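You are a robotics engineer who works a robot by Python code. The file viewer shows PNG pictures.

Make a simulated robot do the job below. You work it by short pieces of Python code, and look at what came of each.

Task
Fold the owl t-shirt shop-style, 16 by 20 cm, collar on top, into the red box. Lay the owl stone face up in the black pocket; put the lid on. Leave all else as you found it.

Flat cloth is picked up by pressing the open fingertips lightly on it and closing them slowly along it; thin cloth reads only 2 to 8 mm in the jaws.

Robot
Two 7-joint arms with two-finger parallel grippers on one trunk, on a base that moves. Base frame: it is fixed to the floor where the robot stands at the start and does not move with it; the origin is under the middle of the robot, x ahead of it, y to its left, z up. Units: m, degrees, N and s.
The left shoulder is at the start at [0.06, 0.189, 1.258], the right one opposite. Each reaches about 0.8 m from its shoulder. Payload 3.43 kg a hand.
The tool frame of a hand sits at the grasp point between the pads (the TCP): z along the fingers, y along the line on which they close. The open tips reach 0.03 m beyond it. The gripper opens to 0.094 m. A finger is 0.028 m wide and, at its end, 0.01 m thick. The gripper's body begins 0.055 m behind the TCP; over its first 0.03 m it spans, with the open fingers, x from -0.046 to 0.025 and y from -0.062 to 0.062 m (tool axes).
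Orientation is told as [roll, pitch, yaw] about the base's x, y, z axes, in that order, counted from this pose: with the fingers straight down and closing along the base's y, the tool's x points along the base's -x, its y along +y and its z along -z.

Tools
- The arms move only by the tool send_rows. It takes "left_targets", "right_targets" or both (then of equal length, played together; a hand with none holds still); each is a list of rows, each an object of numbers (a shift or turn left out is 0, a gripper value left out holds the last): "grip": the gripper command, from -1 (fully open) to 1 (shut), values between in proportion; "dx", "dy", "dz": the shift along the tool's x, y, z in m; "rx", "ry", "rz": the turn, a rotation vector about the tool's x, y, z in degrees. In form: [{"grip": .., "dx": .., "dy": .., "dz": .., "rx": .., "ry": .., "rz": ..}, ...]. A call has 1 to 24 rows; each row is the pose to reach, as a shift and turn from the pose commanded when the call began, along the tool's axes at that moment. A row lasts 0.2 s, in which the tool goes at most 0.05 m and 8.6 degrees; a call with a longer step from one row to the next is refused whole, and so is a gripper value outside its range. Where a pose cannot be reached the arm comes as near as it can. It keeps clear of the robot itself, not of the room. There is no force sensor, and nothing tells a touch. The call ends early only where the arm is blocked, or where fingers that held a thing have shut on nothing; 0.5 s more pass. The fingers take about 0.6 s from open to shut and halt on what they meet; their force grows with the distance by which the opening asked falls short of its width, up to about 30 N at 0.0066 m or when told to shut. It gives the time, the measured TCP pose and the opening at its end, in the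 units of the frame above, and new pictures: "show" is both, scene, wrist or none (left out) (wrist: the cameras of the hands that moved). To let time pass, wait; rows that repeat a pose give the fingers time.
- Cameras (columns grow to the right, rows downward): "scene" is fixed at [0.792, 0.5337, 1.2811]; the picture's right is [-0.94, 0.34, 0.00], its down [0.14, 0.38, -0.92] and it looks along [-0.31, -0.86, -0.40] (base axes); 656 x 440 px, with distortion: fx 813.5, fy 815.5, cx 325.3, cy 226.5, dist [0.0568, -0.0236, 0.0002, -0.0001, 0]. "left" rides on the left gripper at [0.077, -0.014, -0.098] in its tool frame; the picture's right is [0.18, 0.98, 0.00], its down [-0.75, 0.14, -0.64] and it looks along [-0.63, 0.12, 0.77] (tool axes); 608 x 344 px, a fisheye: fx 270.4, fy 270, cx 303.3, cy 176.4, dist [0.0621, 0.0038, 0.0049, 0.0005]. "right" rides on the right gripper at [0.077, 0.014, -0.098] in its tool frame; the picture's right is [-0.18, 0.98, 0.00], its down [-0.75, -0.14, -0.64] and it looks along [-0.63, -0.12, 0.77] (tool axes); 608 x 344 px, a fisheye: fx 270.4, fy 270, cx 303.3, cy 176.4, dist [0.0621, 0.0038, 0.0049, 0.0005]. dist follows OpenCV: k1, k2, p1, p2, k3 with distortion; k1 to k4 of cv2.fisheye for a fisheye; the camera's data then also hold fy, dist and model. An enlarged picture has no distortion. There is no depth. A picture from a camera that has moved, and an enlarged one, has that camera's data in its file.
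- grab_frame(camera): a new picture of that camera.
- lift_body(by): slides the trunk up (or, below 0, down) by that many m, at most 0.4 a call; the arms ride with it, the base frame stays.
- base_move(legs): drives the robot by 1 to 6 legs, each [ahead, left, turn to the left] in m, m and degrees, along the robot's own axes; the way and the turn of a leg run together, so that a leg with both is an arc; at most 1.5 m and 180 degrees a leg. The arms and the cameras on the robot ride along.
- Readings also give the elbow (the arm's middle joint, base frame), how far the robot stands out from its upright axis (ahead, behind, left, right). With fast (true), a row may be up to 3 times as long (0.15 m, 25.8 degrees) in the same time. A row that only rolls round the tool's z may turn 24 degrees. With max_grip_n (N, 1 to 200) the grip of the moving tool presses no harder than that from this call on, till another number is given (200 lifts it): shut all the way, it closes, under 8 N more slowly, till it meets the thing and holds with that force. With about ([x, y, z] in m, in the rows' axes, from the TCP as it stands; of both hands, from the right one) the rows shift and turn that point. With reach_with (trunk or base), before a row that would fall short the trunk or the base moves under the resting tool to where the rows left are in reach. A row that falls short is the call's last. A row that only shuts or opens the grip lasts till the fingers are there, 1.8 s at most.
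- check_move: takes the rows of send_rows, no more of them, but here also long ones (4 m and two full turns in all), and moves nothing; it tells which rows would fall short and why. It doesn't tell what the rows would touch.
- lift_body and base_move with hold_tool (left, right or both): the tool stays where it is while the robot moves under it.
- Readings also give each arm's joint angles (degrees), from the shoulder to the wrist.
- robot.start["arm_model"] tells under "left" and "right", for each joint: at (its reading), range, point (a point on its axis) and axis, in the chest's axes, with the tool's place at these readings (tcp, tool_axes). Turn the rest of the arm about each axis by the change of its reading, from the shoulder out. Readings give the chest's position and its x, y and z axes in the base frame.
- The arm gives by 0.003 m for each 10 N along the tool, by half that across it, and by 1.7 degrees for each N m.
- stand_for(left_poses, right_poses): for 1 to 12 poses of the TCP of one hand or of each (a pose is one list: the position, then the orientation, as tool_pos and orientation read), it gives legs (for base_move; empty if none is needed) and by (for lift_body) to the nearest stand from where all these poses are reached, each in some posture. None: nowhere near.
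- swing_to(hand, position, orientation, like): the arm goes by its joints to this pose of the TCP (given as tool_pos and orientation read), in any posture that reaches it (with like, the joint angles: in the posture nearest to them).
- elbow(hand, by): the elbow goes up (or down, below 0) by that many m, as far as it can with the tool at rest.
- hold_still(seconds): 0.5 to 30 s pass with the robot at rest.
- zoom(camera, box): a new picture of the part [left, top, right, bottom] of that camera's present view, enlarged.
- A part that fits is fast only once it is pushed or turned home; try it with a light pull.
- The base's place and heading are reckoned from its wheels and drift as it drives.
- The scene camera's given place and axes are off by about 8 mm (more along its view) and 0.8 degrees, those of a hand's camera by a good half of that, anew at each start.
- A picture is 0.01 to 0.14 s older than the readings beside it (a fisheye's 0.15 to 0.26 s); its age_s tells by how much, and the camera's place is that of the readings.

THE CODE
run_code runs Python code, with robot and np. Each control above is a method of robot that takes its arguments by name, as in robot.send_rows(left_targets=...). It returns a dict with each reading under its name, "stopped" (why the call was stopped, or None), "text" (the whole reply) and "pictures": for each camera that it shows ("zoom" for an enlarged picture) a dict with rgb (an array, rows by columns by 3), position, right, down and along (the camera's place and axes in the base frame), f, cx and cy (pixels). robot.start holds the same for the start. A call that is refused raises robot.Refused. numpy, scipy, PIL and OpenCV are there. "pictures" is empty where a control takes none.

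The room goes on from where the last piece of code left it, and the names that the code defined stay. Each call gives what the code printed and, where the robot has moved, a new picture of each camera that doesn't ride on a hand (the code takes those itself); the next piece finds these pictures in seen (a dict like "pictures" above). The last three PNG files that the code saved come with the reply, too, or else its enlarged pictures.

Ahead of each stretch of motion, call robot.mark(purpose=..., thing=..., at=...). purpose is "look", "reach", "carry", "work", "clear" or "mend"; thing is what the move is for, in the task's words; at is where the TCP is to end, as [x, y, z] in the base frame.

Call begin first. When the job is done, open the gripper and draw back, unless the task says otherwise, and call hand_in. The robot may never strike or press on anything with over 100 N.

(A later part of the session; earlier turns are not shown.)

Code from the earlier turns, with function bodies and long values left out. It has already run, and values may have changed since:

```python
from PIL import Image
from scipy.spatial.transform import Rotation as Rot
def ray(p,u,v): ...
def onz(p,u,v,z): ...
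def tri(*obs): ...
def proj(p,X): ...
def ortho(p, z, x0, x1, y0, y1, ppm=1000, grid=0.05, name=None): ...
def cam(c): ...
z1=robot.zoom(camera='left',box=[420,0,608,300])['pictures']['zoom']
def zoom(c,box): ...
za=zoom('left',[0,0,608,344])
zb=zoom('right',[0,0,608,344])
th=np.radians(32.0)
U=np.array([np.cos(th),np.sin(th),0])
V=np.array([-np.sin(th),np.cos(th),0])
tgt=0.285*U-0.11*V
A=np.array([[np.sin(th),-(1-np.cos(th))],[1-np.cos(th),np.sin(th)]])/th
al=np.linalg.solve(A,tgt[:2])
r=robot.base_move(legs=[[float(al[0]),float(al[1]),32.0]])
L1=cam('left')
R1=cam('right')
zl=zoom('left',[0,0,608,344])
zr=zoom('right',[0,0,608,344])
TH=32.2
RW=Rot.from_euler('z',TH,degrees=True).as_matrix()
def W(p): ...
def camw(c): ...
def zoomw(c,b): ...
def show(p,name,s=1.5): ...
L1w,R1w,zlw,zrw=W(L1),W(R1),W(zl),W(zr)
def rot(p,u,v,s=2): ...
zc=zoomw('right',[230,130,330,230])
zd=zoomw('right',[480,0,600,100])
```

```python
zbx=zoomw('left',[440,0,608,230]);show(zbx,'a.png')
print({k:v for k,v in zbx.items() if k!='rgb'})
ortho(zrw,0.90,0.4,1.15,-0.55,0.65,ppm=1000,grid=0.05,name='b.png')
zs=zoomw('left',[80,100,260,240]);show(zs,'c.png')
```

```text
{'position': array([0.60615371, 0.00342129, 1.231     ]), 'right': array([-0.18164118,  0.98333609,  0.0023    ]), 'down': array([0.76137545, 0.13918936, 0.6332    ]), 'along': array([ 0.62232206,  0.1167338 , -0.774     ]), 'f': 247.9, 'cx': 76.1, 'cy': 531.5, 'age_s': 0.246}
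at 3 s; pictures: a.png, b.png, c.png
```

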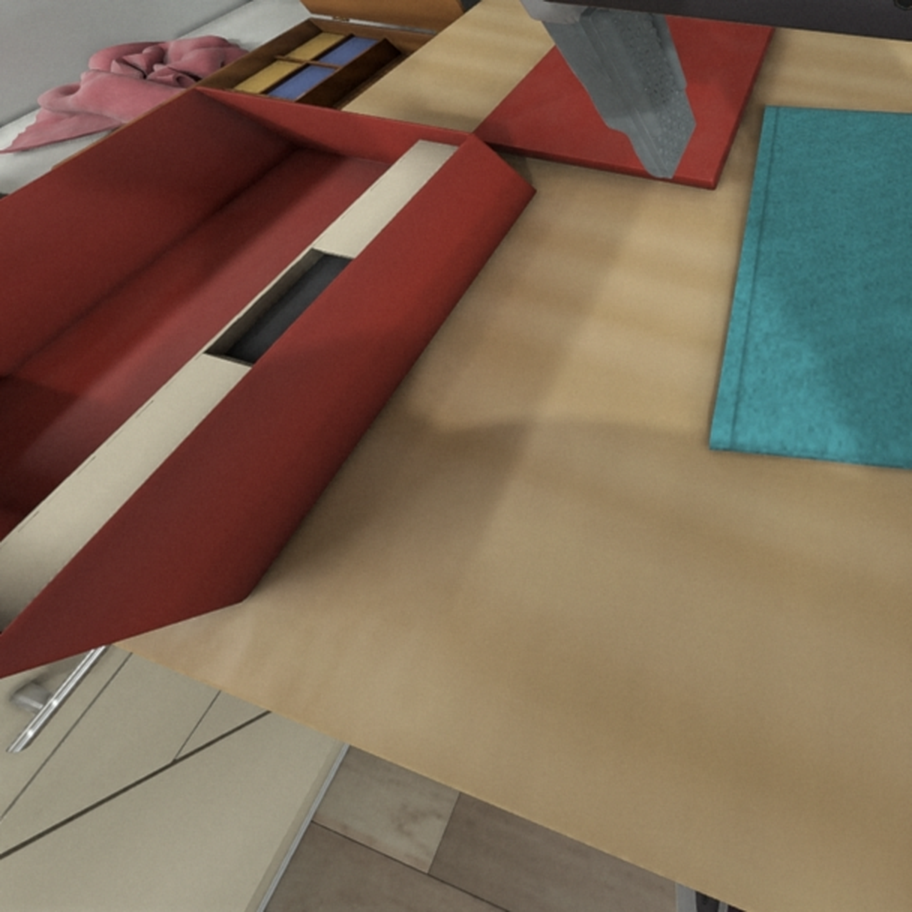

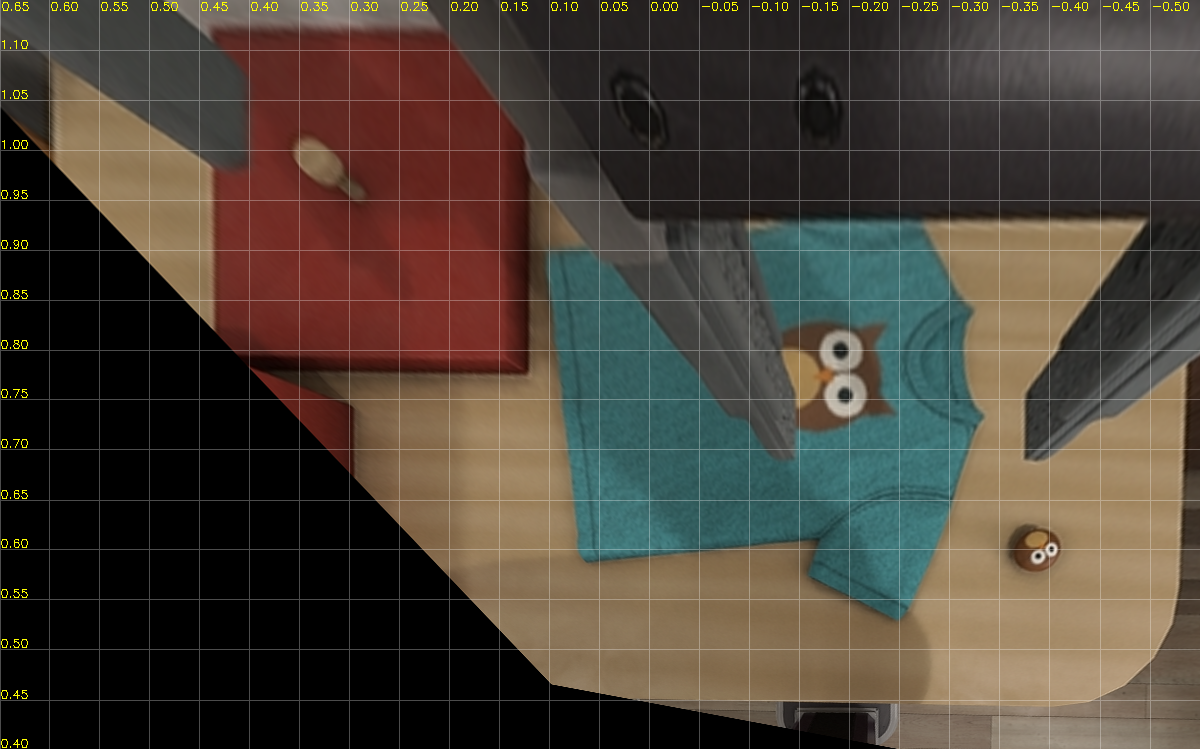

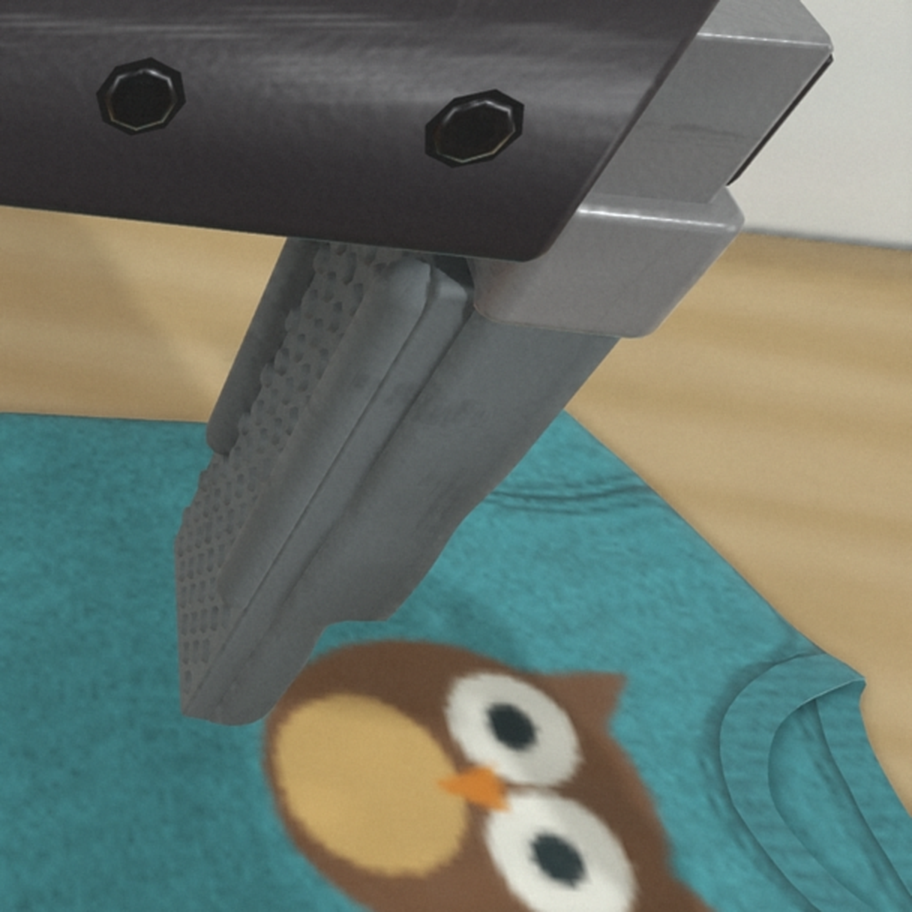

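```python
np.set_printoptions(precision=4,suppress=True)
def onvert(p,u,v,xy):
    o,d=ray(p,u,v); t=np.dot(np.array(xy[:2])-o[:2],d[:2])/np.dot(d[:2],d[:2]); return o+t*d
zt=0.90
b1=onz(*rot(zbx,536,190,1.5),zt);b2=onz(*rot(zbx,245,600,1.5),zt)
t1=onvert(*rot(zbx,472,135,1.5),b1);print(b1,b2,t1)
print('top far left',onz(*rot(zbx,195,87,1.5),t1[2]),'inner bottom',onz(*rot(zbx,297,148,1.5),zt+.003))
for h in (0.975,0.98,0.985):
    print(h,[onz(*rot(zbx,*q,1.5),h) for q in [(420,141),(460,147),(313,249),(203,352)]])

# ---- kinematics
AM=robot.start['arm_model']
def fk(hand,q):
    m=AM[hand];R=np.eye(3);t=np.zeros(3);pts=[]
    for i in range(7):
        a=np.array(m['axis'][i]);a/=np.linalg.norm(a);p=np.array(m['point'][i])
        pts.append(R@p+t)
        Ri=Rot.from_rotvec(a*np.radians(q[i]-m['at'][i])).as_matrix()
        t=R@(p-Ri@p)+t;R=R@Ri
    return R@np.array(m['tcp'])+t, R@np.array(m['tool_axes']).T, pts
RD=np.diag([-1.,1,-1])
def ori2R(o): return Rot.from_euler('xyz',o,degrees=True).as_matrix()@RD
def R2ori(R): return Rot.from_matrix(R@RD).as_euler('xyz',degrees=True)
def meas(r,h): return RW.T@np.array(r[h+'_tool_pos']), RW.T@ori2R(r[h+'_orientation'])
last=r
for h in ('left','right'):
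    p,R,_=fk(h,r[h+'_joint angles']);C=np.array(r['chest axes']).T
    print(h,meas(r,h)[0],RW.T@(C@p+r['chest position']),R2ori(meas(r,h)[1]),R2ori(RW.T@C@R))
print(RW.T@np.array(r['chest position']))
```

```text
[0.7302 0.2884 0.9   ] [0.473  0.2918 0.9   ] [0.7299 0.2886 0.9926]
top far left [0.732  0.5681 0.9926] inner bottom [0.7278 0.5668 0.903 ]
0.975 [array([0.7256, 0.3482, 0.975 ]), array([0.7264, 0.3105, 0.975 ]), array([0.6339, 0.3471, 0.975 ]), array([0.5722, 0.351 , 0.975 ])]
0.98 [array([0.7233, 0.3415, 0.98  ]), array([0.724 , 0.3045, 0.98  ]), array([0.6334, 0.3404, 0.98  ]), array([0.5729, 0.3442, 0.98  ])]
0.985 [array([0.721 , 0.3347, 0.985 ]), array([0.7217, 0.2985, 0.985 ]), array([0.6328, 0.3337, 0.985 ]), array([0.5735, 0.3374, 0.985 ])]
left [0.6808 0.0181 1.1313] [0.6792 0.0184 1.132 ] [ 0.   0.7 -0.1] [-0.0225  0.6329 -0.0357]
right [ 0.6225 -0.2326  1.0981] [ 0.6209 -0.2326  1.0985] [ 0.1 -0.3  0. ] [ 0.0554 -0.3763  0.09  ]
[ 0.2928 -0.1127  1.2575]
at 3 s; pictures: none, as the robot has not moved
```

```python
from scipy.spatial.transform import Slerp
from scipy.interpolate import PchipInterpolator, CubicSpline
HANDS=('left','right')
cmd={}
def sync(r,hands=HANDS):
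    for h in hands:
        p,R=meas(r,h); g=cmd.get(h,{}).get('g',-1.0); cmd[h]=dict(p=p,R=R,g=g)
sync(last)
def G(w): return float(np.clip(1-2*w/0.094,-1,1))
def RT(yaw=0,tilt=0,axis=None):
    # fingers down, yawed; then tilted so the fingers point towards horizontal direction `axis` (default +u)
    a=np.array([1.,0,0]) if axis is None else np.array([axis[0],axis[1],0.])/np.hypot(axis[0],axis[1])
    k=np.cross([0,0,-1.],a)
    return Rot.from_rotvec(k*np.radians(tilt)).as_matrix()@Rot.from_euler('z',yaw,degrees=True).as_matrix()@RD
def ease(n,a=0.25):
    t=np.linspace(0,1,1001);v=np.minimum(1,np.minimum(t/a+.15,(1-t)/a+.15));s=np.cumsum(v);s=(s-s[0])/(s[-1]-s[0])
    return np.interp(np.arange(1,n+1)/n,t,s)
def path(h,keys,n,a=0.25,ks=None,start=None):
    # keys: list of (pos,R,grip); smooth through them in n rows
    st=start or (cmd[h]['p'],cmd[h]['R'],cmd[h]['g'])
    K=[st]+list(keys);P=np.array([k[0] for k in K],float)
    if ks is None:
        d=[max(np.linalg.norm(P[i+1]-P[i])/0.05,Rot.from_matrix(K[i][1].T@K[i+1][1]).magnitude()/np.radians(8.6),1e-3) for i in range(len(K)-1)]
        ks=np.r_[0,np.cumsum(d)]/np.sum(d)
    s=np.clip(ease(n,a),0,1);ks=np.array(ks,float);ks[-1]=1
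    pp=PchipInterpolator(ks,P)(s);RR=Slerp(ks,Rot.from_matrix([k[1] for k in K]))(s).as_matrix();gg=np.interp(s,ks,[k[2] for k in K])
    return [(pp[i],RR[i],float(gg[i])) for i in range(n)]
def rows(h,poses):
    p0,R0=cmd[h]['p'],cmd[h]['R'];out=[]
    for p,R,g in poses:
        d=R0.T@(np.array(p)-p0);w=np.degrees(Rot.from_matrix(R0.T@R).as_rotvec())
        out.append(dict(dx=float(d[0]),dy=float(d[1]),dz=float(d[2]),rx=float(w[0]),ry=float(w[1]),rz=float(w[2]),grip=float(np.clip(g,-1,1))))
    return out
def steps(h,poses):
    Q=[(cmd[h]['p'],cmd[h]['R'])]+[(a,b) for a,b,c in poses]
    return round(max(np.linalg.norm(Q[i+1][0]-Q[i][0]) for i in range(len(poses))),4),round(max(np.degrees(Rot.from_matrix(Q[i][1].T@Q[i+1][1]).magnitude()) for i in range(len(poses))),2)
def kw_(L,R):
    kw={}
    if L: kw['left_targets']=rows('left',L)
    if R: kw['right_targets']=rows('right',R)
    return kw
def chk(L=None,R=None):
    print('steps',[steps(h,P) for h,P in zip(HANDS,(L,R)) if P])
    print(robot.check_move(**kw_(L,R))['text'])
def report(r):
    for h in HANDS:
        p,R=meas(r,h)
        print(h,'pos',p,'err mm',np.round((p-cmd[h]['p'])*1000,1),'ori',np.round(R2ori(R),1),'rerr',round(np.degrees(Rot.from_matrix(R.T@cmd[h]['R']).magnitude()),1),'w',r[h+'_gripper_width'],'q',r[h+'_joint angles'])
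    print('t',r['time_s'],'stopped',r['stopped'],'chest',RW.T@np.array(r['chest position']))
def go(L=None,R=None,quiet=False,**k):
    global last
    r=robot.send_rows(**kw_(L,R),**k);last=r
    for h,P in zip(HANDS,(L,R)):
        if P: cmd[h]=dict(p=np.array(P[-1][0],float),R=P[-1][1],g=P[-1][2])
    if not quiet or r['stopped']: report(r)
    if r['stopped']: print(r['text']); sync(r,[h for h,P in zip(HANDS,(L,R)) if P])
    return r
def mark(purpose,thing,p): robot.mark(purpose=purpose,thing=thing,at=[float(x) for x in RW@np.array(p,float)])
H0=np.array([0.733,0.076,0.]);ang=6.2
et=np.array([np.cos(np.radians(ang)),np.sin(np.radians(ang)),0]);es=np.array([et[1],-et[0],0]);ez=np.array([0,0,1.])
pl=H0+0.08*et+0.018*es+ez*1.0; pr=H0+0.08*et+0.358*es+ez*1.0
RL=RT(-90+ang);RR_=RT(90+ang)
L=path('left',[(pl,RL,G(0.05))],16);R=path('right',[(pr,RR_,G(0.05))],16)
chk(L,R)
```

```text
steps [(np.float64(0.0148), np.float64(6.38)), (np.float64(0.0192), np.float64(7.34))]
every row is in reach
at 3 s; pictures: scene
```

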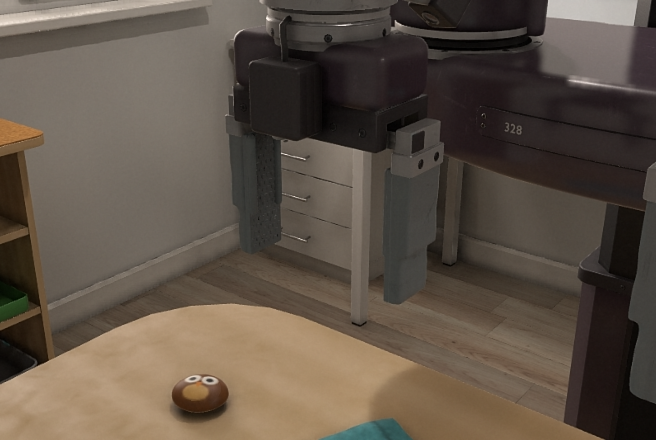

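```python
mark('reach','owl t-shirt',pl)
r=go(L,R)
L2=camw('left');R2=camw('right');zl2=zoomw('left',[0,0,608,344]);zr2=zoomw('right',[0,0,608,344]);S2=camw('scene')
show(L2,'a.png',2);show(R2,'b.png',2)
a=ortho(zl2,0.903,0.6,1.08,-0.42,0.2,ppm=1100);b=ortho(zr2,0.903,0.6,1.08,-0.42,0.2,ppm=1100)
Image.fromarray(np.hstack([a,b])).save('c.png')
```

```text
left pos [0.8136 0.0667 1.0012] err mm [-0.9 -0.   1.2] ori [ -0.1   0.1 -84. ] rerr 0.2 w 0.051 q [-1.2, 46.9, 16.5, 80.7, -0.1, 35.9, -82.7]
right pos [ 0.8504 -0.271   1.0012] err mm [-0.8  0.2  1.2] ori [-0.1  0.1 96.3] rerr 0.2 w 0.051 q [-3.6, 56.6, 6.8, 74.5, -0.1, 41.9, -92.6]
t 7.0 stopped None chest [ 0.2943 -0.1128  1.2577]
at 7 s; pictures: scene, a.png, b.png, c.png
```

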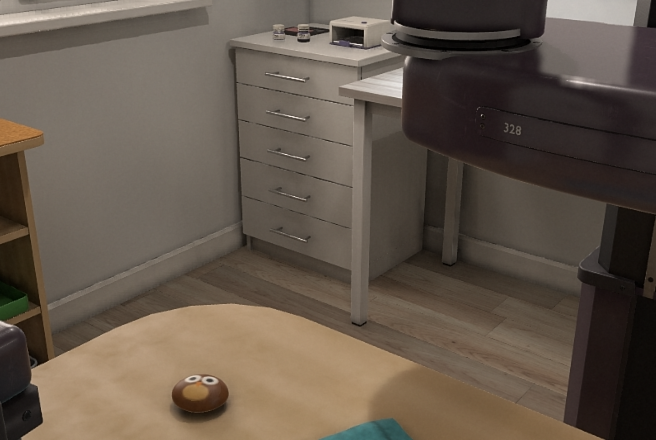

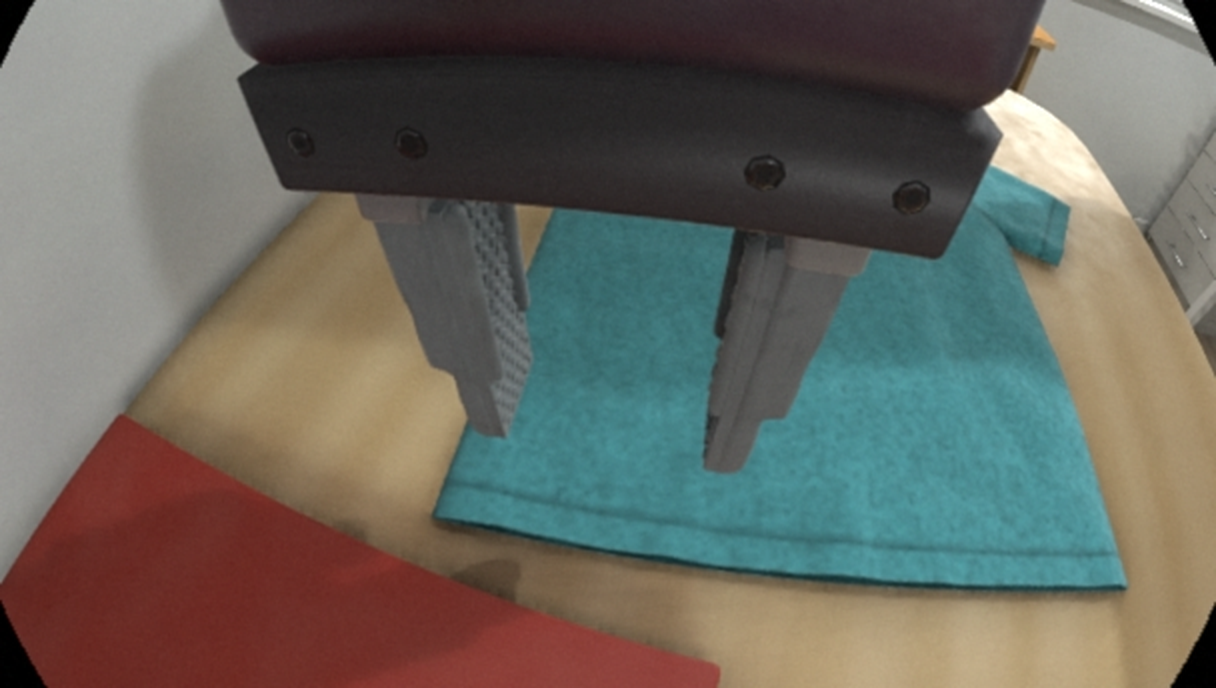

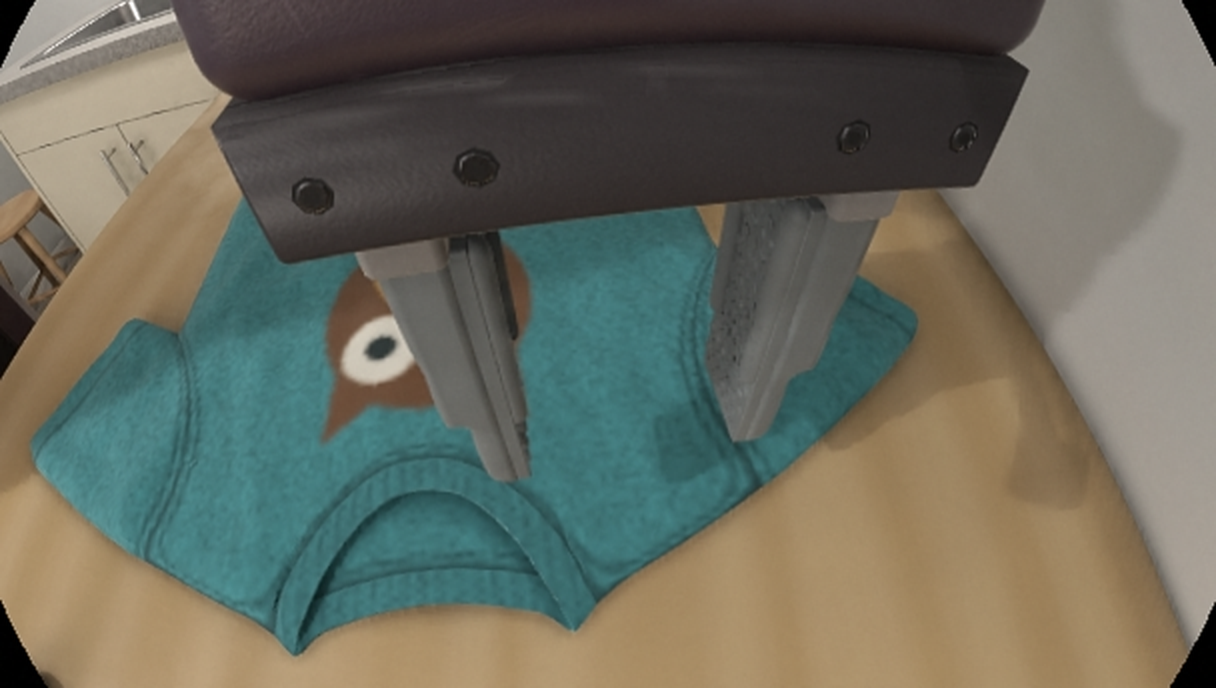

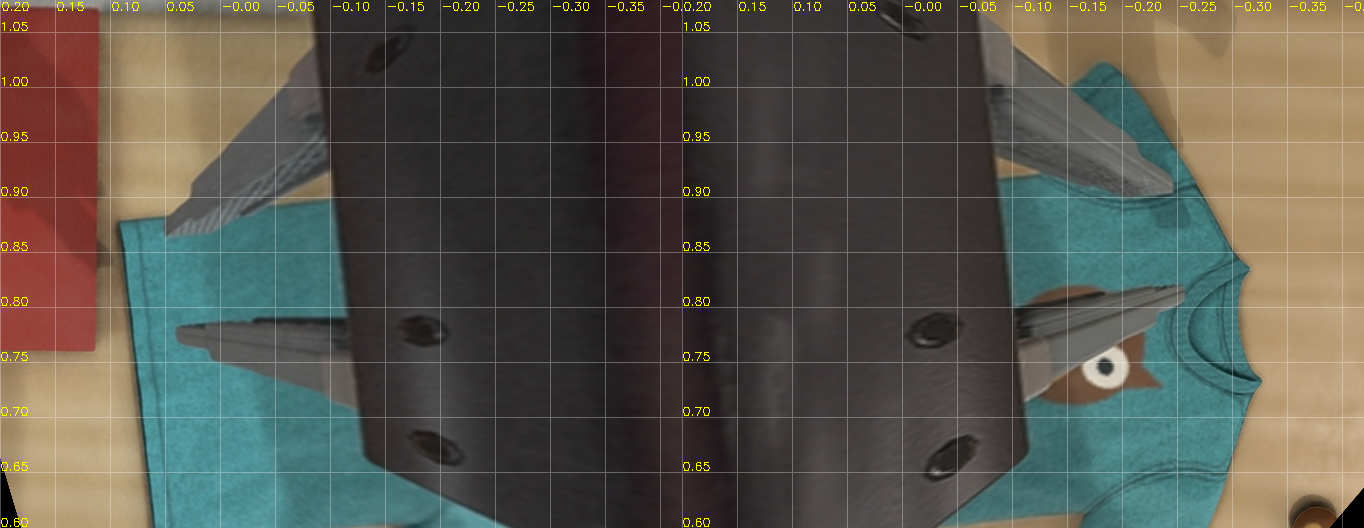

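```python
zh=zoomw('left',[340,50,410,120]);show(zh,'a.png')
zh2=zoomw('left',[20,20,90,90]);show(zh2,'b.png')
Image.fromarray(np.hstack([zl2['rgb'][::-1,::-1],zr2['rgb'][::-1,::-1]])).save('c.png')
```

```text
at 7 s; pictures: a.png, b.png, c.png
```

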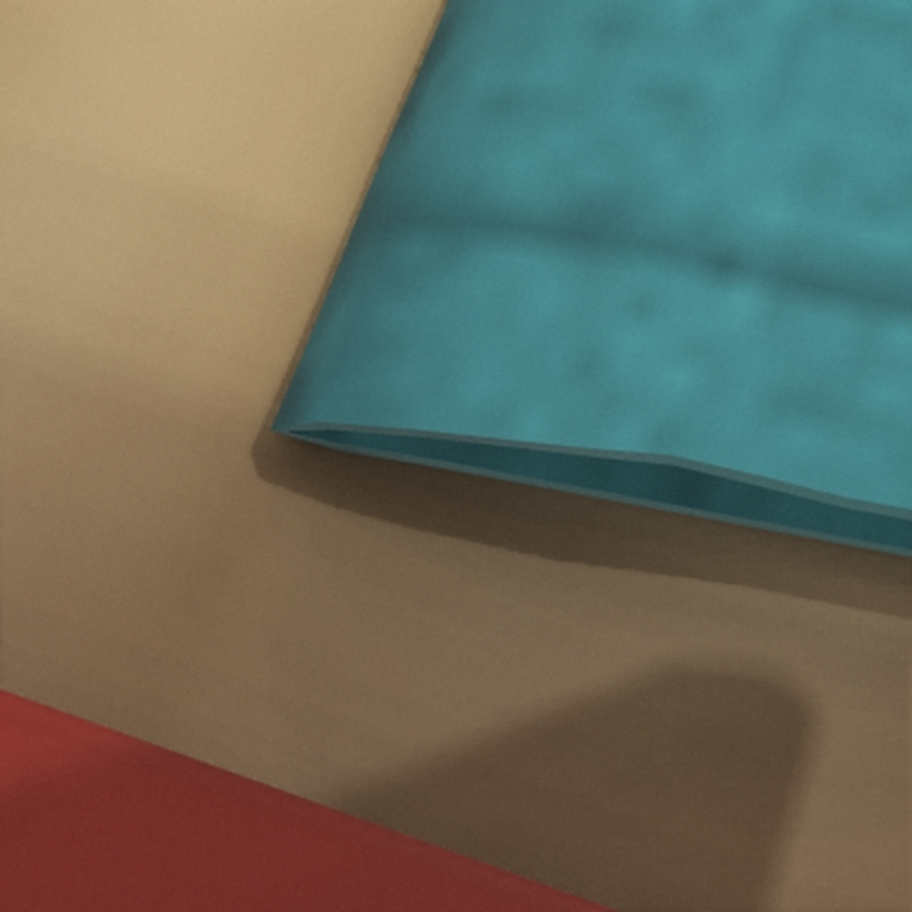

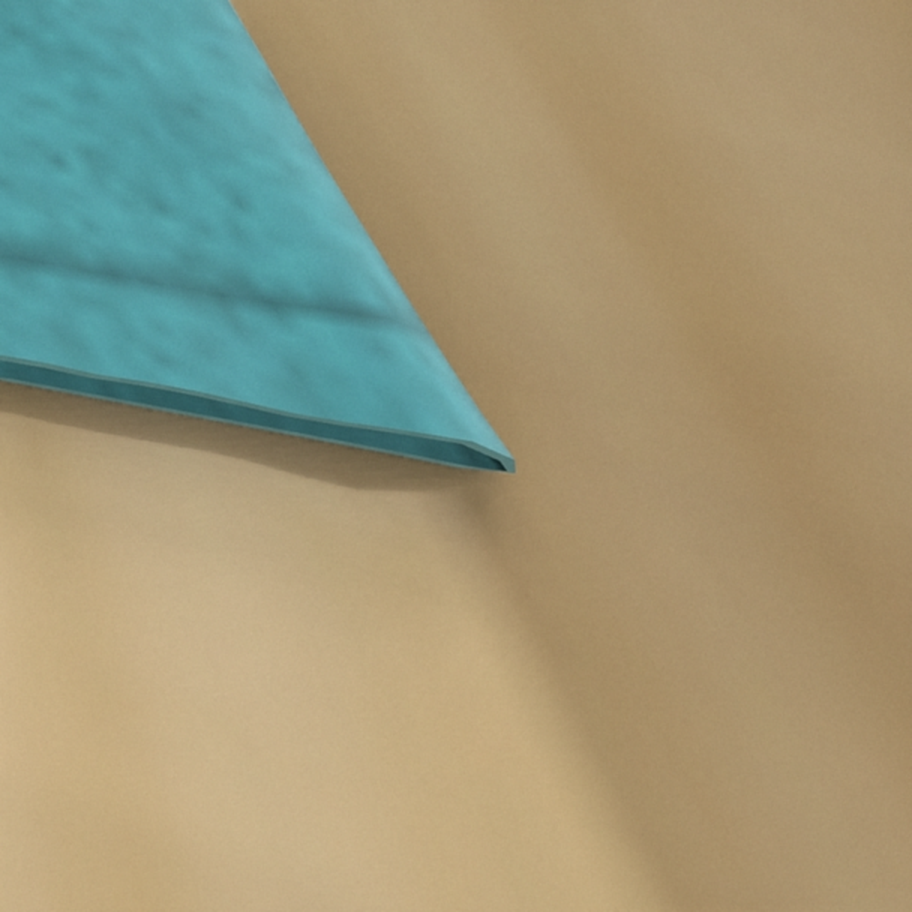

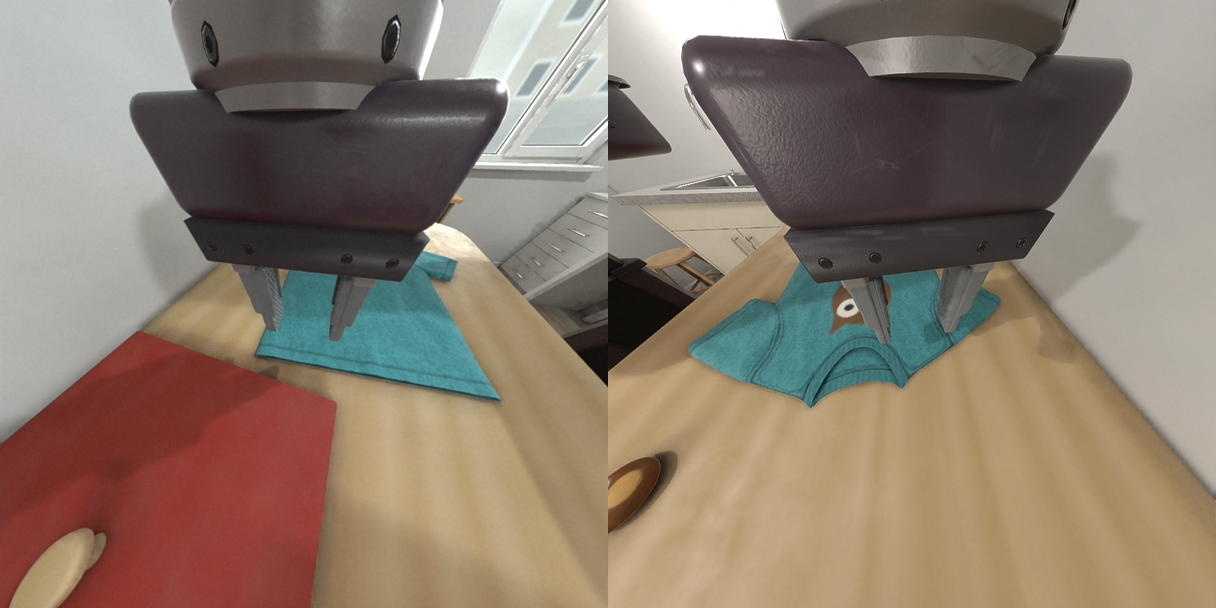

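```python
from scipy.optimize import least_squares
def corr(p,x):
    q=dict(p);M=np.stack([p['right'],p['down'],p['along']],1)
    q['position']=p['position']+M@x[:3];M2=M@Rot.from_rotvec(x[3:6]).as_matrix()
    q['right'],q['down'],q['along']=M2.T
    return q
OBS={
'hf':[('l',1,rot(L1w,563,324)),('r',1,rot(R1w,190,304)),('l',2,rot(zh,273,430,1.5)),('l',1,rot(zbx,765,106,1.5))],
'hn':[('l',1,rot(zbx,709,448,1.5)),('r',1,rot(zd,425,291,1.5)),('l',2,rot(zh2,516,472,1.5))],
'cn':[('l',1,rot(L1w,1085,567)),('r',1,rot(zc,776,707,1.5)),('r',2,rot(R2,295,656))],
'cf':[('l',1,rot(zs,864,680,1.5)),('r',1,rot(zc,525,233,1.5)),('r',2,rot(R2,575,631))],
'en':[('l',1,rot(zs,555,860,1.5)),('r',1,rot(R1w,518,390)),('r',2,rot(R2,379,347))],
'ef':[('l',1,rot(zs,512,727,1.5)),('r',1,rot(R1w,507,341))],
'st':[('l',1,rot(zlw,740,824,1.5)),('r',2,rot(R2,31,452)),('l',2,rot(L2,1070,207))],
'sl':[('l',1,rot(zlw,611,714,1.5)),('r',2,rot(R2,135,320)),('l',2,rot(L2,1059,266))],
}
names=list(OBS)
X0=np.array([tri(*[o[2] for o in OBS[n]])[0] for n in names])
def res(x):
    cl,cr=x[:6],x[6:12];off=x[12:24].reshape(2,2,3);z=x[24];P=x[25:].reshape(-1,3);out=[]
    for i,n in enumerate(names):
        for c,k,(p,u,v) in OBS[n]:
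            q=corr(p,cl if c=='l' else cr);o,d=ray(q,u,v);o=o+off[int(c=='r'),k-1]
            e=P[i]-o;e=e/np.linalg.norm(e);out+=list(np.cross(e,d)/0.003)
        out.append((P[i][2]-z)/0.0015)
    out+=list(cl[:3]/0.003)+list(cr[:3]/0.003)+list(cl[3:]/0.007)+list(cr[3:]/0.007)+list(off.ravel()/0.0015)
    return np.array(out)
s=least_squares(res,np.r_[np.zeros(24),0.9,X0.ravel()],x_scale=0.003)
x=s.x;print(s.cost,'L',x[:3]*1000,np.degrees(x[3:6]),'R',x[6:9]*1000,np.degrees(x[9:12]),'\noff',x[12:24]*1000,'z',x[24])
cov=np.linalg.inv(s.jac.T@s.jac);print('sd z',np.sqrt(cov[24,24]))
FP=dict(zip(names,x[25:].reshape(-1,3)))
for n in names: print(n,FP[n])
CAL={'left':x[:6].copy(),'right':x[6:12].copy()}
```

```text
25.135491741083833 L [ 0.943   1.824  -0.0145] [-0.381   0.1255 -0.3771] R [3.9693 0.4321 1.8158] [ 0.4296  0.1285 -0.1015] 
off [ 0.9379 -0.6573  2.2084  0.8769  0.714  -1.9246 -0.1926 -0.6379 -1.6209
 -1.6222  0.5812  1.3372] z 0.9076962767373058
sd z 0.003291714966248457
hf [0.879  0.0923 0.9083]
hn [0.5854 0.0573 0.9076]
cn [ 0.7283 -0.3268  0.9051]
cf [ 0.8305 -0.316   0.9058]
en [ 0.7444 -0.1916  0.9101]
ef [ 0.7877 -0.1886  0.9082]
st [ 0.5329 -0.247   0.9074]
sl [ 0.5739 -0.1589  0.909 ]
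at 7 s; pictures: none, as the robot has not moved
```

```python
def C(p,h): return corr(p,CAL[h])
def camc(h): return C(camw(h),h)
def zoomc(h,b=[0,0,608,344]): return C(zoomw(h,b),h)
H0=np.array([0.7322,0.0748,0.]);ang=6.8
et=np.array([np.cos(np.radians(ang)),np.sin(np.radians(ang)),0]);es=np.array([et[1],-et[0],0])
pl=H0+0.08*et+0.018*es; pr=H0+0.08*et+0.357*es
RL=RT(-90+ang);RR_=RT(90+ang)
mark('reach','owl t-shirt',pl+ez*0.933)
r=go(path('left',[(pl+ez*0.937,RL,G(0.05))],6),path('right',[(pr+ez*0.937,RR_,G(0.05))],6))
r=go([(pl+ez*0.933,RL,G(0.05))],[(pr+ez*0.933,RR_,G(0.05))])
def tips(name='a.png',box=[220,50,400,200]):
    a=zoomc('left',box);b=zoomc('right',[608-box[2],box[1],608-box[0],box[3]])
    Image.fromarray(np.hstack([a['rgb'][::-1,::-1],b['rgb'][::-1,::-1]])).save(name);return a,b
_=tips()
```

```text
left pos [0.8133 0.0664 0.9378] err mm [-0.5  0.   0.8] ori [ -0.2   0.1 -83.4] rerr 0.3 w 0.051 q [-1.2, 55.3, 18.3, 75.8, -0.1, 30.6, -82.1]
right pos [ 0.8536 -0.2704  0.9382] err mm [-0.3 -0.2  1.2] ori [ 0.1  0.1 96.8] rerr 0.1 w 0.051 q [-3.6, 65.4, 7.9, 68.4, -0.1, 38.1, -93.1]
t 8.7 stopped None chest [ 0.2945 -0.1128  1.2577]
left pos [0.8125 0.0667 0.9339] err mm [-1.3  0.3  0.9] ori [ -0.2   0.1 -83.4] rerr 0.3 w 0.051 q [-1.2, 55.8, 18.4, 75.5, -0.1, 30.3, -82.1]
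right pos [ 0.8539 -0.2698  0.9355] err mm [-0.   0.4  2.5] ori [ 0.1  0.1 96.8] rerr 0.1 w 0.0491 q [-3.7, 66.0, 7.9, 68.0, -0.1, 38.0, -93.0]
t 9.4 stopped None chest [ 0.2941 -0.1127  1.2578]
at 9 s; pictures: scene, a.png
```

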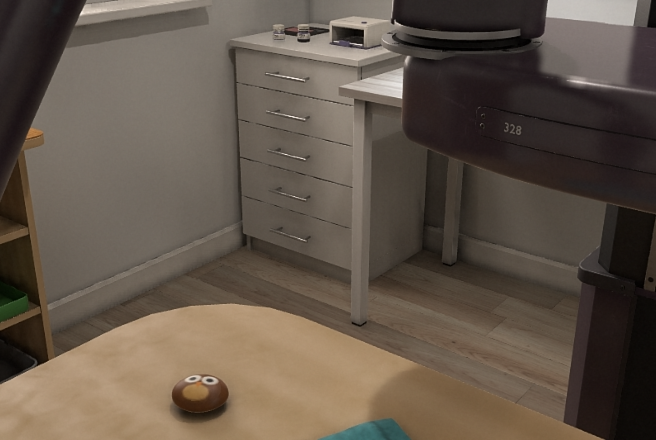

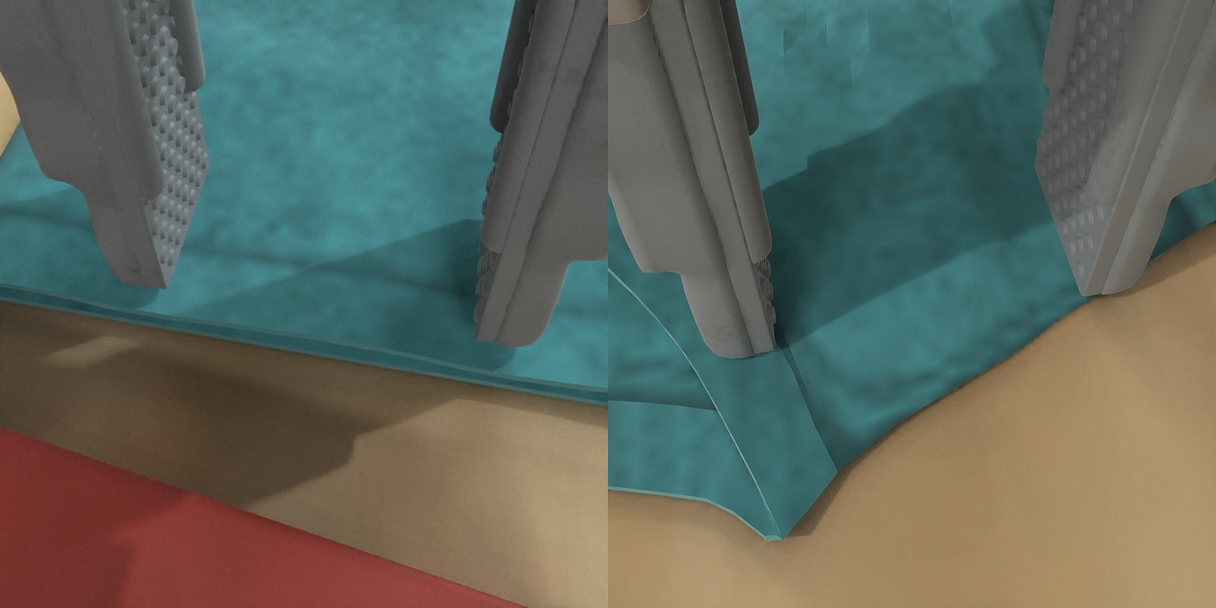

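```python
print(cmd['left']['p'],cmd['right']['p'])
r=go([(pl+ez*0.929,RL,G(0.05))],None)
_=tips()
```

```text
[0.8138 0.0664 0.933 ] [ 0.8539 -0.2702  0.933 ]
left pos [0.8132 0.0665 0.9301] err mm [-0.6  0.1  1.1] ori [ -0.2  -0.2 -83.1] rerr 0.3 w 0.0481 q [-1.1, 56.5, 18.4, 75.0, 0.3, 30.1, -82.3]
right pos [ 0.8539 -0.2698  0.9354] err mm [-0.   0.4  2.4] ori [ 0.1  0.1 96.8] rerr 0.1 w 0.0491 q [-3.7, 66.0, 7.9, 68.0, -0.1, 38.1, -93.0]
t 10.3 stopped None chest [ 0.294  -0.1127  1.2578]
at 10 s; pictures: scene, a.png
```

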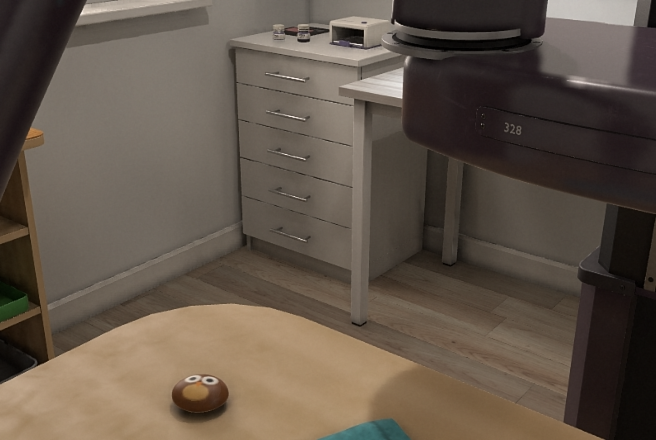

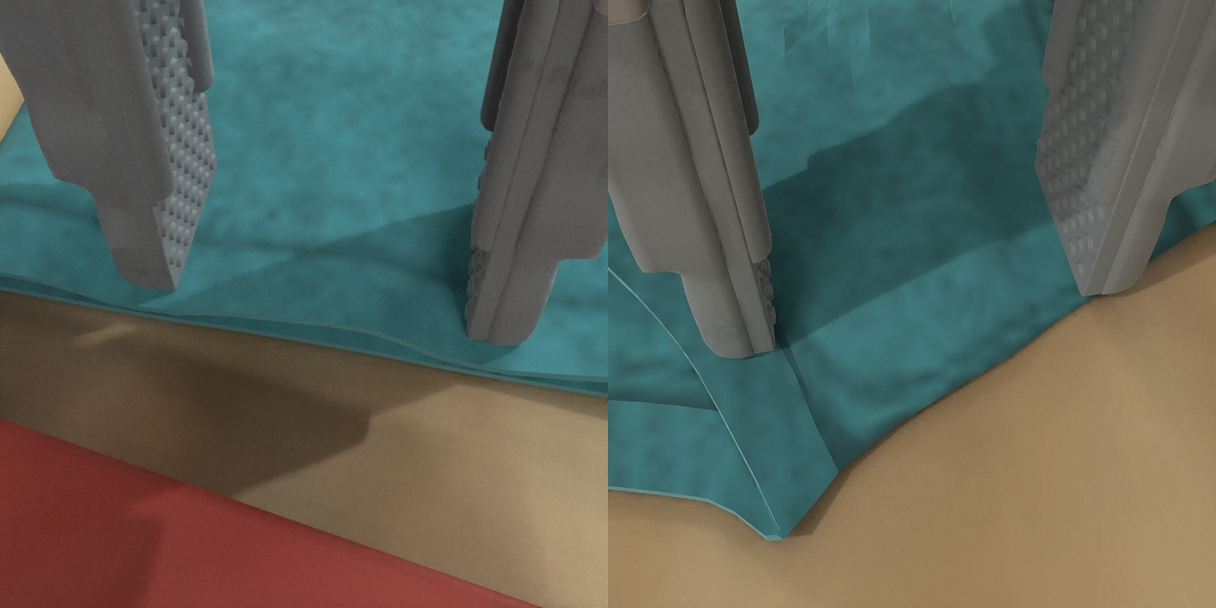

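```python
mark('work','owl t-shirt',pl+ez*0.9275)
ws=np.linspace(0.045,0.0,10)
L=[(pl+ez*0.9275,RL,G(0.05))]+[(pl+ez*0.9275,RL,G(w)) for w in ws]
R=[(pr+ez*0.933,RR_,G(0.05))]+[(pr+ez*0.933,RR_,G(w)) for w in ws]
r=go(L,R)
_=tips()
show(camc('left'),'b.png',2);show(camc('right'),'c.png',2)
```

```text
left pos [0.8123 0.0665 0.9291] err mm [-1.5  0.1  1.6] ori [  0.2  -0.2 -83. ] rerr 0.3 w 0.0052 q [-1.1, 56.3, 18.7, 75.3, 0.3, 29.3, -82.1]
right pos [ 0.8529 -0.2704  0.9355] err mm [-1.  -0.2  2.5] ori [ 0.1  0.1 96.8] rerr 0.1 w 0.0039 q [-3.6, 65.8, 8.0, 68.2, -0.2, 37.9, -93.0]
t 19.3 stopped None chest [ 0.2936 -0.1128  1.2578]
at 19 s; pictures: scene, a.png, b.png, c.png
```

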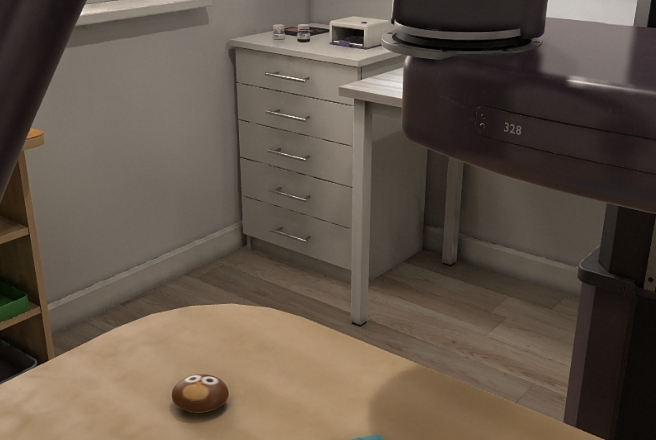

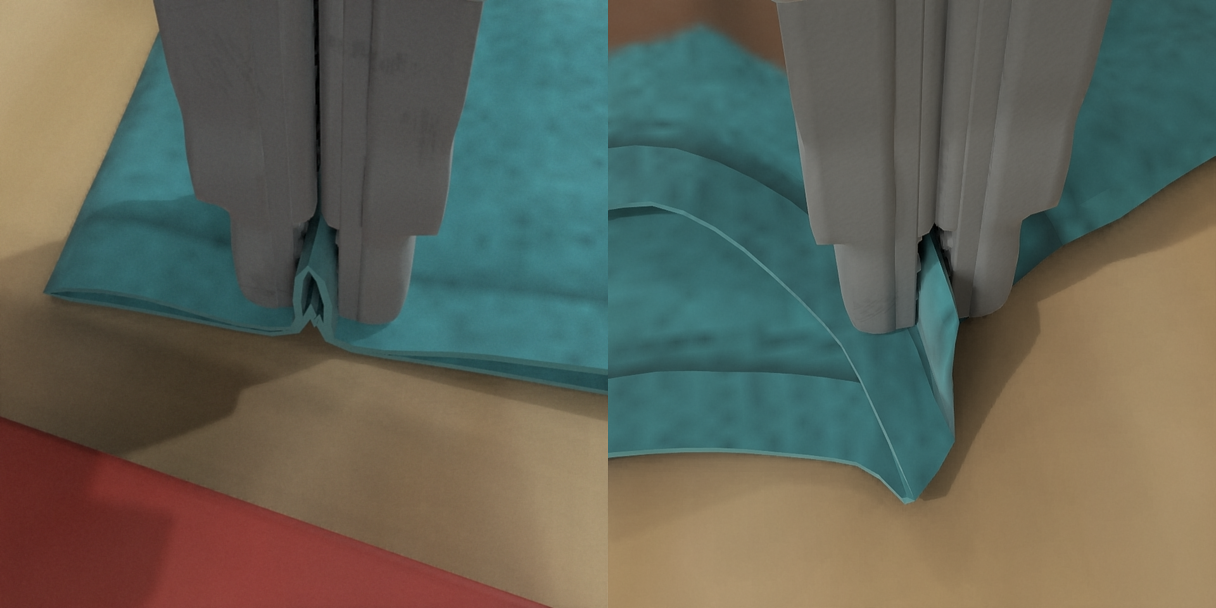

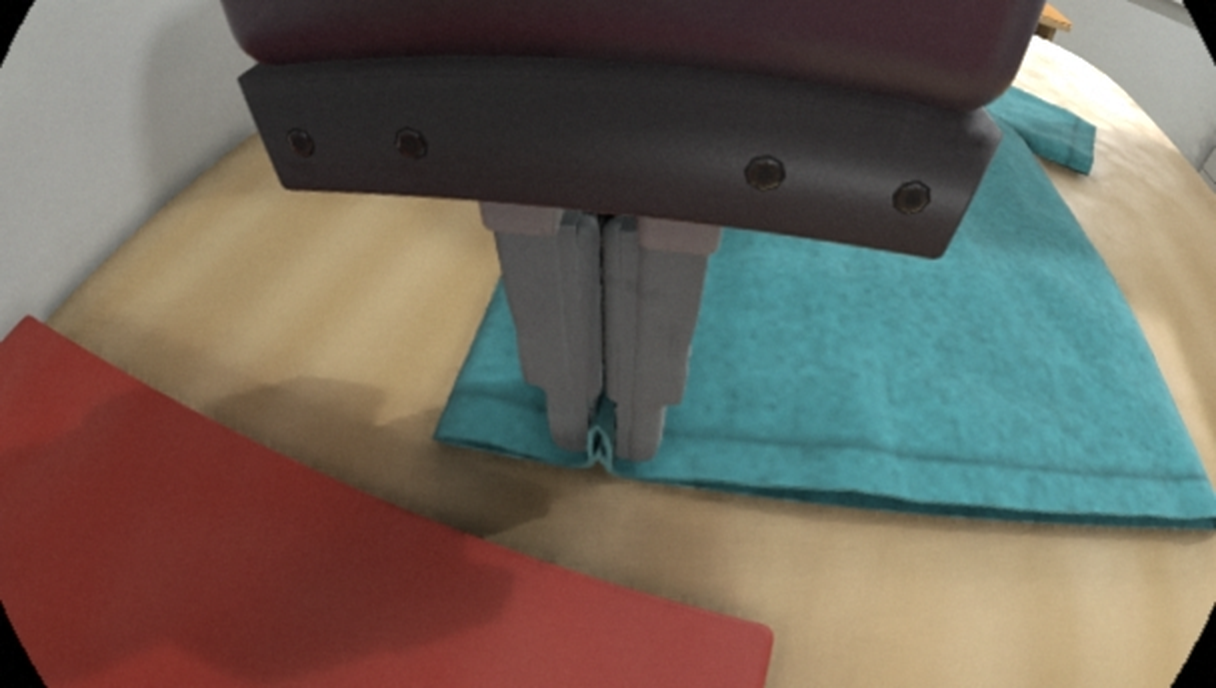

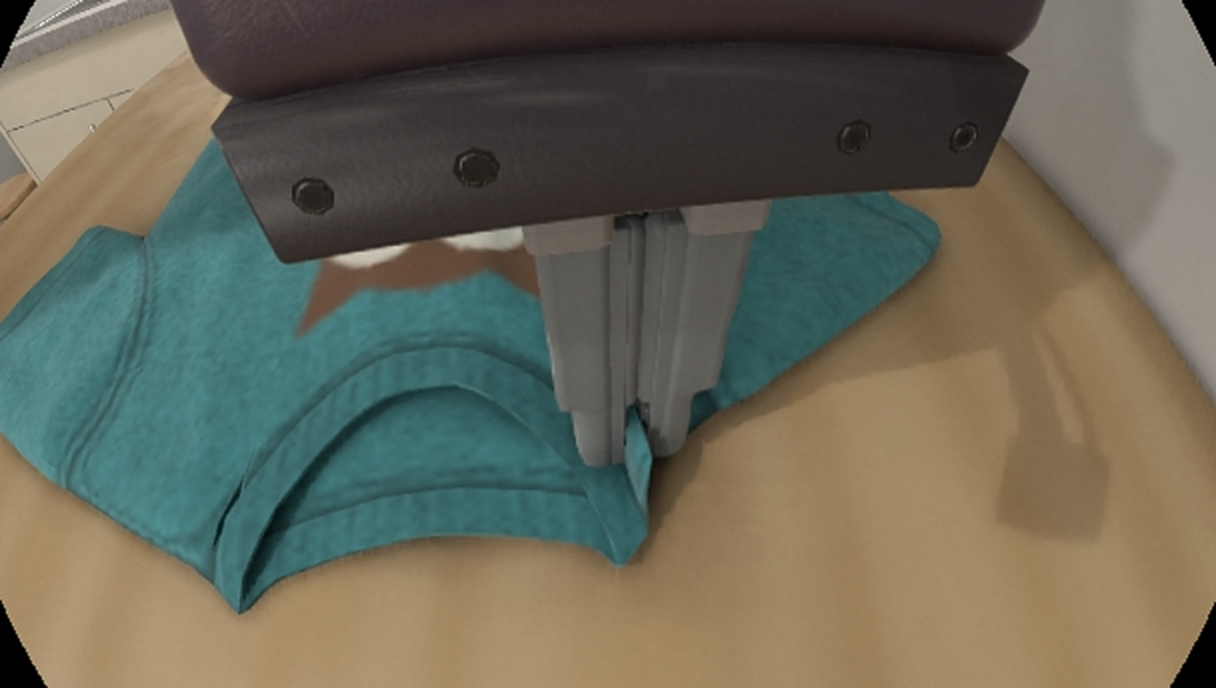

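```python
TIP=0.028
def tcp_of(tip,R): return np.array(tip,float)-TIP*R[:,2]
def tip_of(h): return cmd[h]['p']+TIP*cmd[h]['R'][:,2]
SEP=np.linalg.norm((pl-pr)[:2]);mid0=(pl+pr)/2
DZ={'left':-0.003,'right':0.002}   # each arm's own height offset, found by touch
def pair(u,v,z,a,tilt,g=1.0,sep=None):
    sep=sep or SEP
    t=np.array([np.cos(np.radians(a)),np.sin(np.radians(a)),0]);s=np.array([t[1],-t[0],0]);m=np.array([u,v,z])
    Rl=RT(-90+a,tilt,t);Rr=RT(90+a,tilt,t)
    return (tcp_of(m-s*sep/2+ez*DZ['left'],Rl),Rl,g),(tcp_of(m+s*sep/2+ez*DZ['right'],Rr),Rr,g)
def pairpath(keys,n,a=0.25):
    ks=[pair(*k) for k in keys]
    P=[(cmd['left']['p']+cmd['right']['p'])/2]+[(k[0][0]+k[1][0])/2 for k in ks]
    d=np.linalg.norm(np.diff(P,axis=0),axis=1)+1e-4;kk=np.r_[0,np.cumsum(d)]/d.sum()
    return path('left',[k[0] for k in ks],n,a,kk),path('right',[k[1] for k in ks],n,a,kk)
print(mid0,SEP)
# whole way, checked beforehand
full=[(mid0[0],mid0[1],1.0,6.8,8),(0.87,-0.10,1.14,3,25),(0.92,-0.10,1.25,0,35),(0.80,-0.10,1.12,0,28),(0.66,-0.10,0.97,0,18),(0.58,-0.10,0.915,0,12)]
L,R=pairpath(full,24);chk(L,R)
L,R=pairpath(full[:1],7)
mark('work','owl t-shirt',L[-1][0])
r=go(L,R)
def both(name,box=[0,0,608,344]):
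    a=zoomc('left',box);b=zoomc('right',[608-box[2],box[1],608-box[0],box[3]])
    Image.fromarray(np.hstack([a['rgb'][::-1,::-1],b['rgb'][::-1,::-1]])).save(name);return a,b
_=tips()
show(camc('left'),'b.png',2);show(camc('right'),'c.png',2)
```

```text
[ 0.8338 -0.1019  0.    ] 0.339
steps [(np.float64(0.0551), np.float64(5.19)), (np.float64(0.0551), np.float64(5.19))]
left hand would fall short: row 21 (row 21: joint 2 at its end (1 is at the shoulder); short by 0.027 m and 2.0 degrees; another posture of the arm reaches the last pose; with reach_with the robot looks for a place from which the rows are in reach)
left pos [0.8083 0.0659 1.0256] err mm [-1.6 -0.   0.9] ori [  7.7   0.1 -83. ] rerr 0.4 w 0.0052 q [-1.9, 37.8, 20.4, 88.6, -3.1, 25.4, -78.3]
right pos [ 0.8489 -0.2705  1.0305] err mm [-1.1  0.2  0.8] ori [-8.1 -0.1 96.7] rerr 0.2 w 0.0039 q [-3.4, 47.0, 10.7, 82.9, 1.0, 31.2, -94.1]
t 21.1 stopped None chest [ 0.2939 -0.1128  1.2577]
at 21 s; pictures: scene, a.png, b.png, c.png
```

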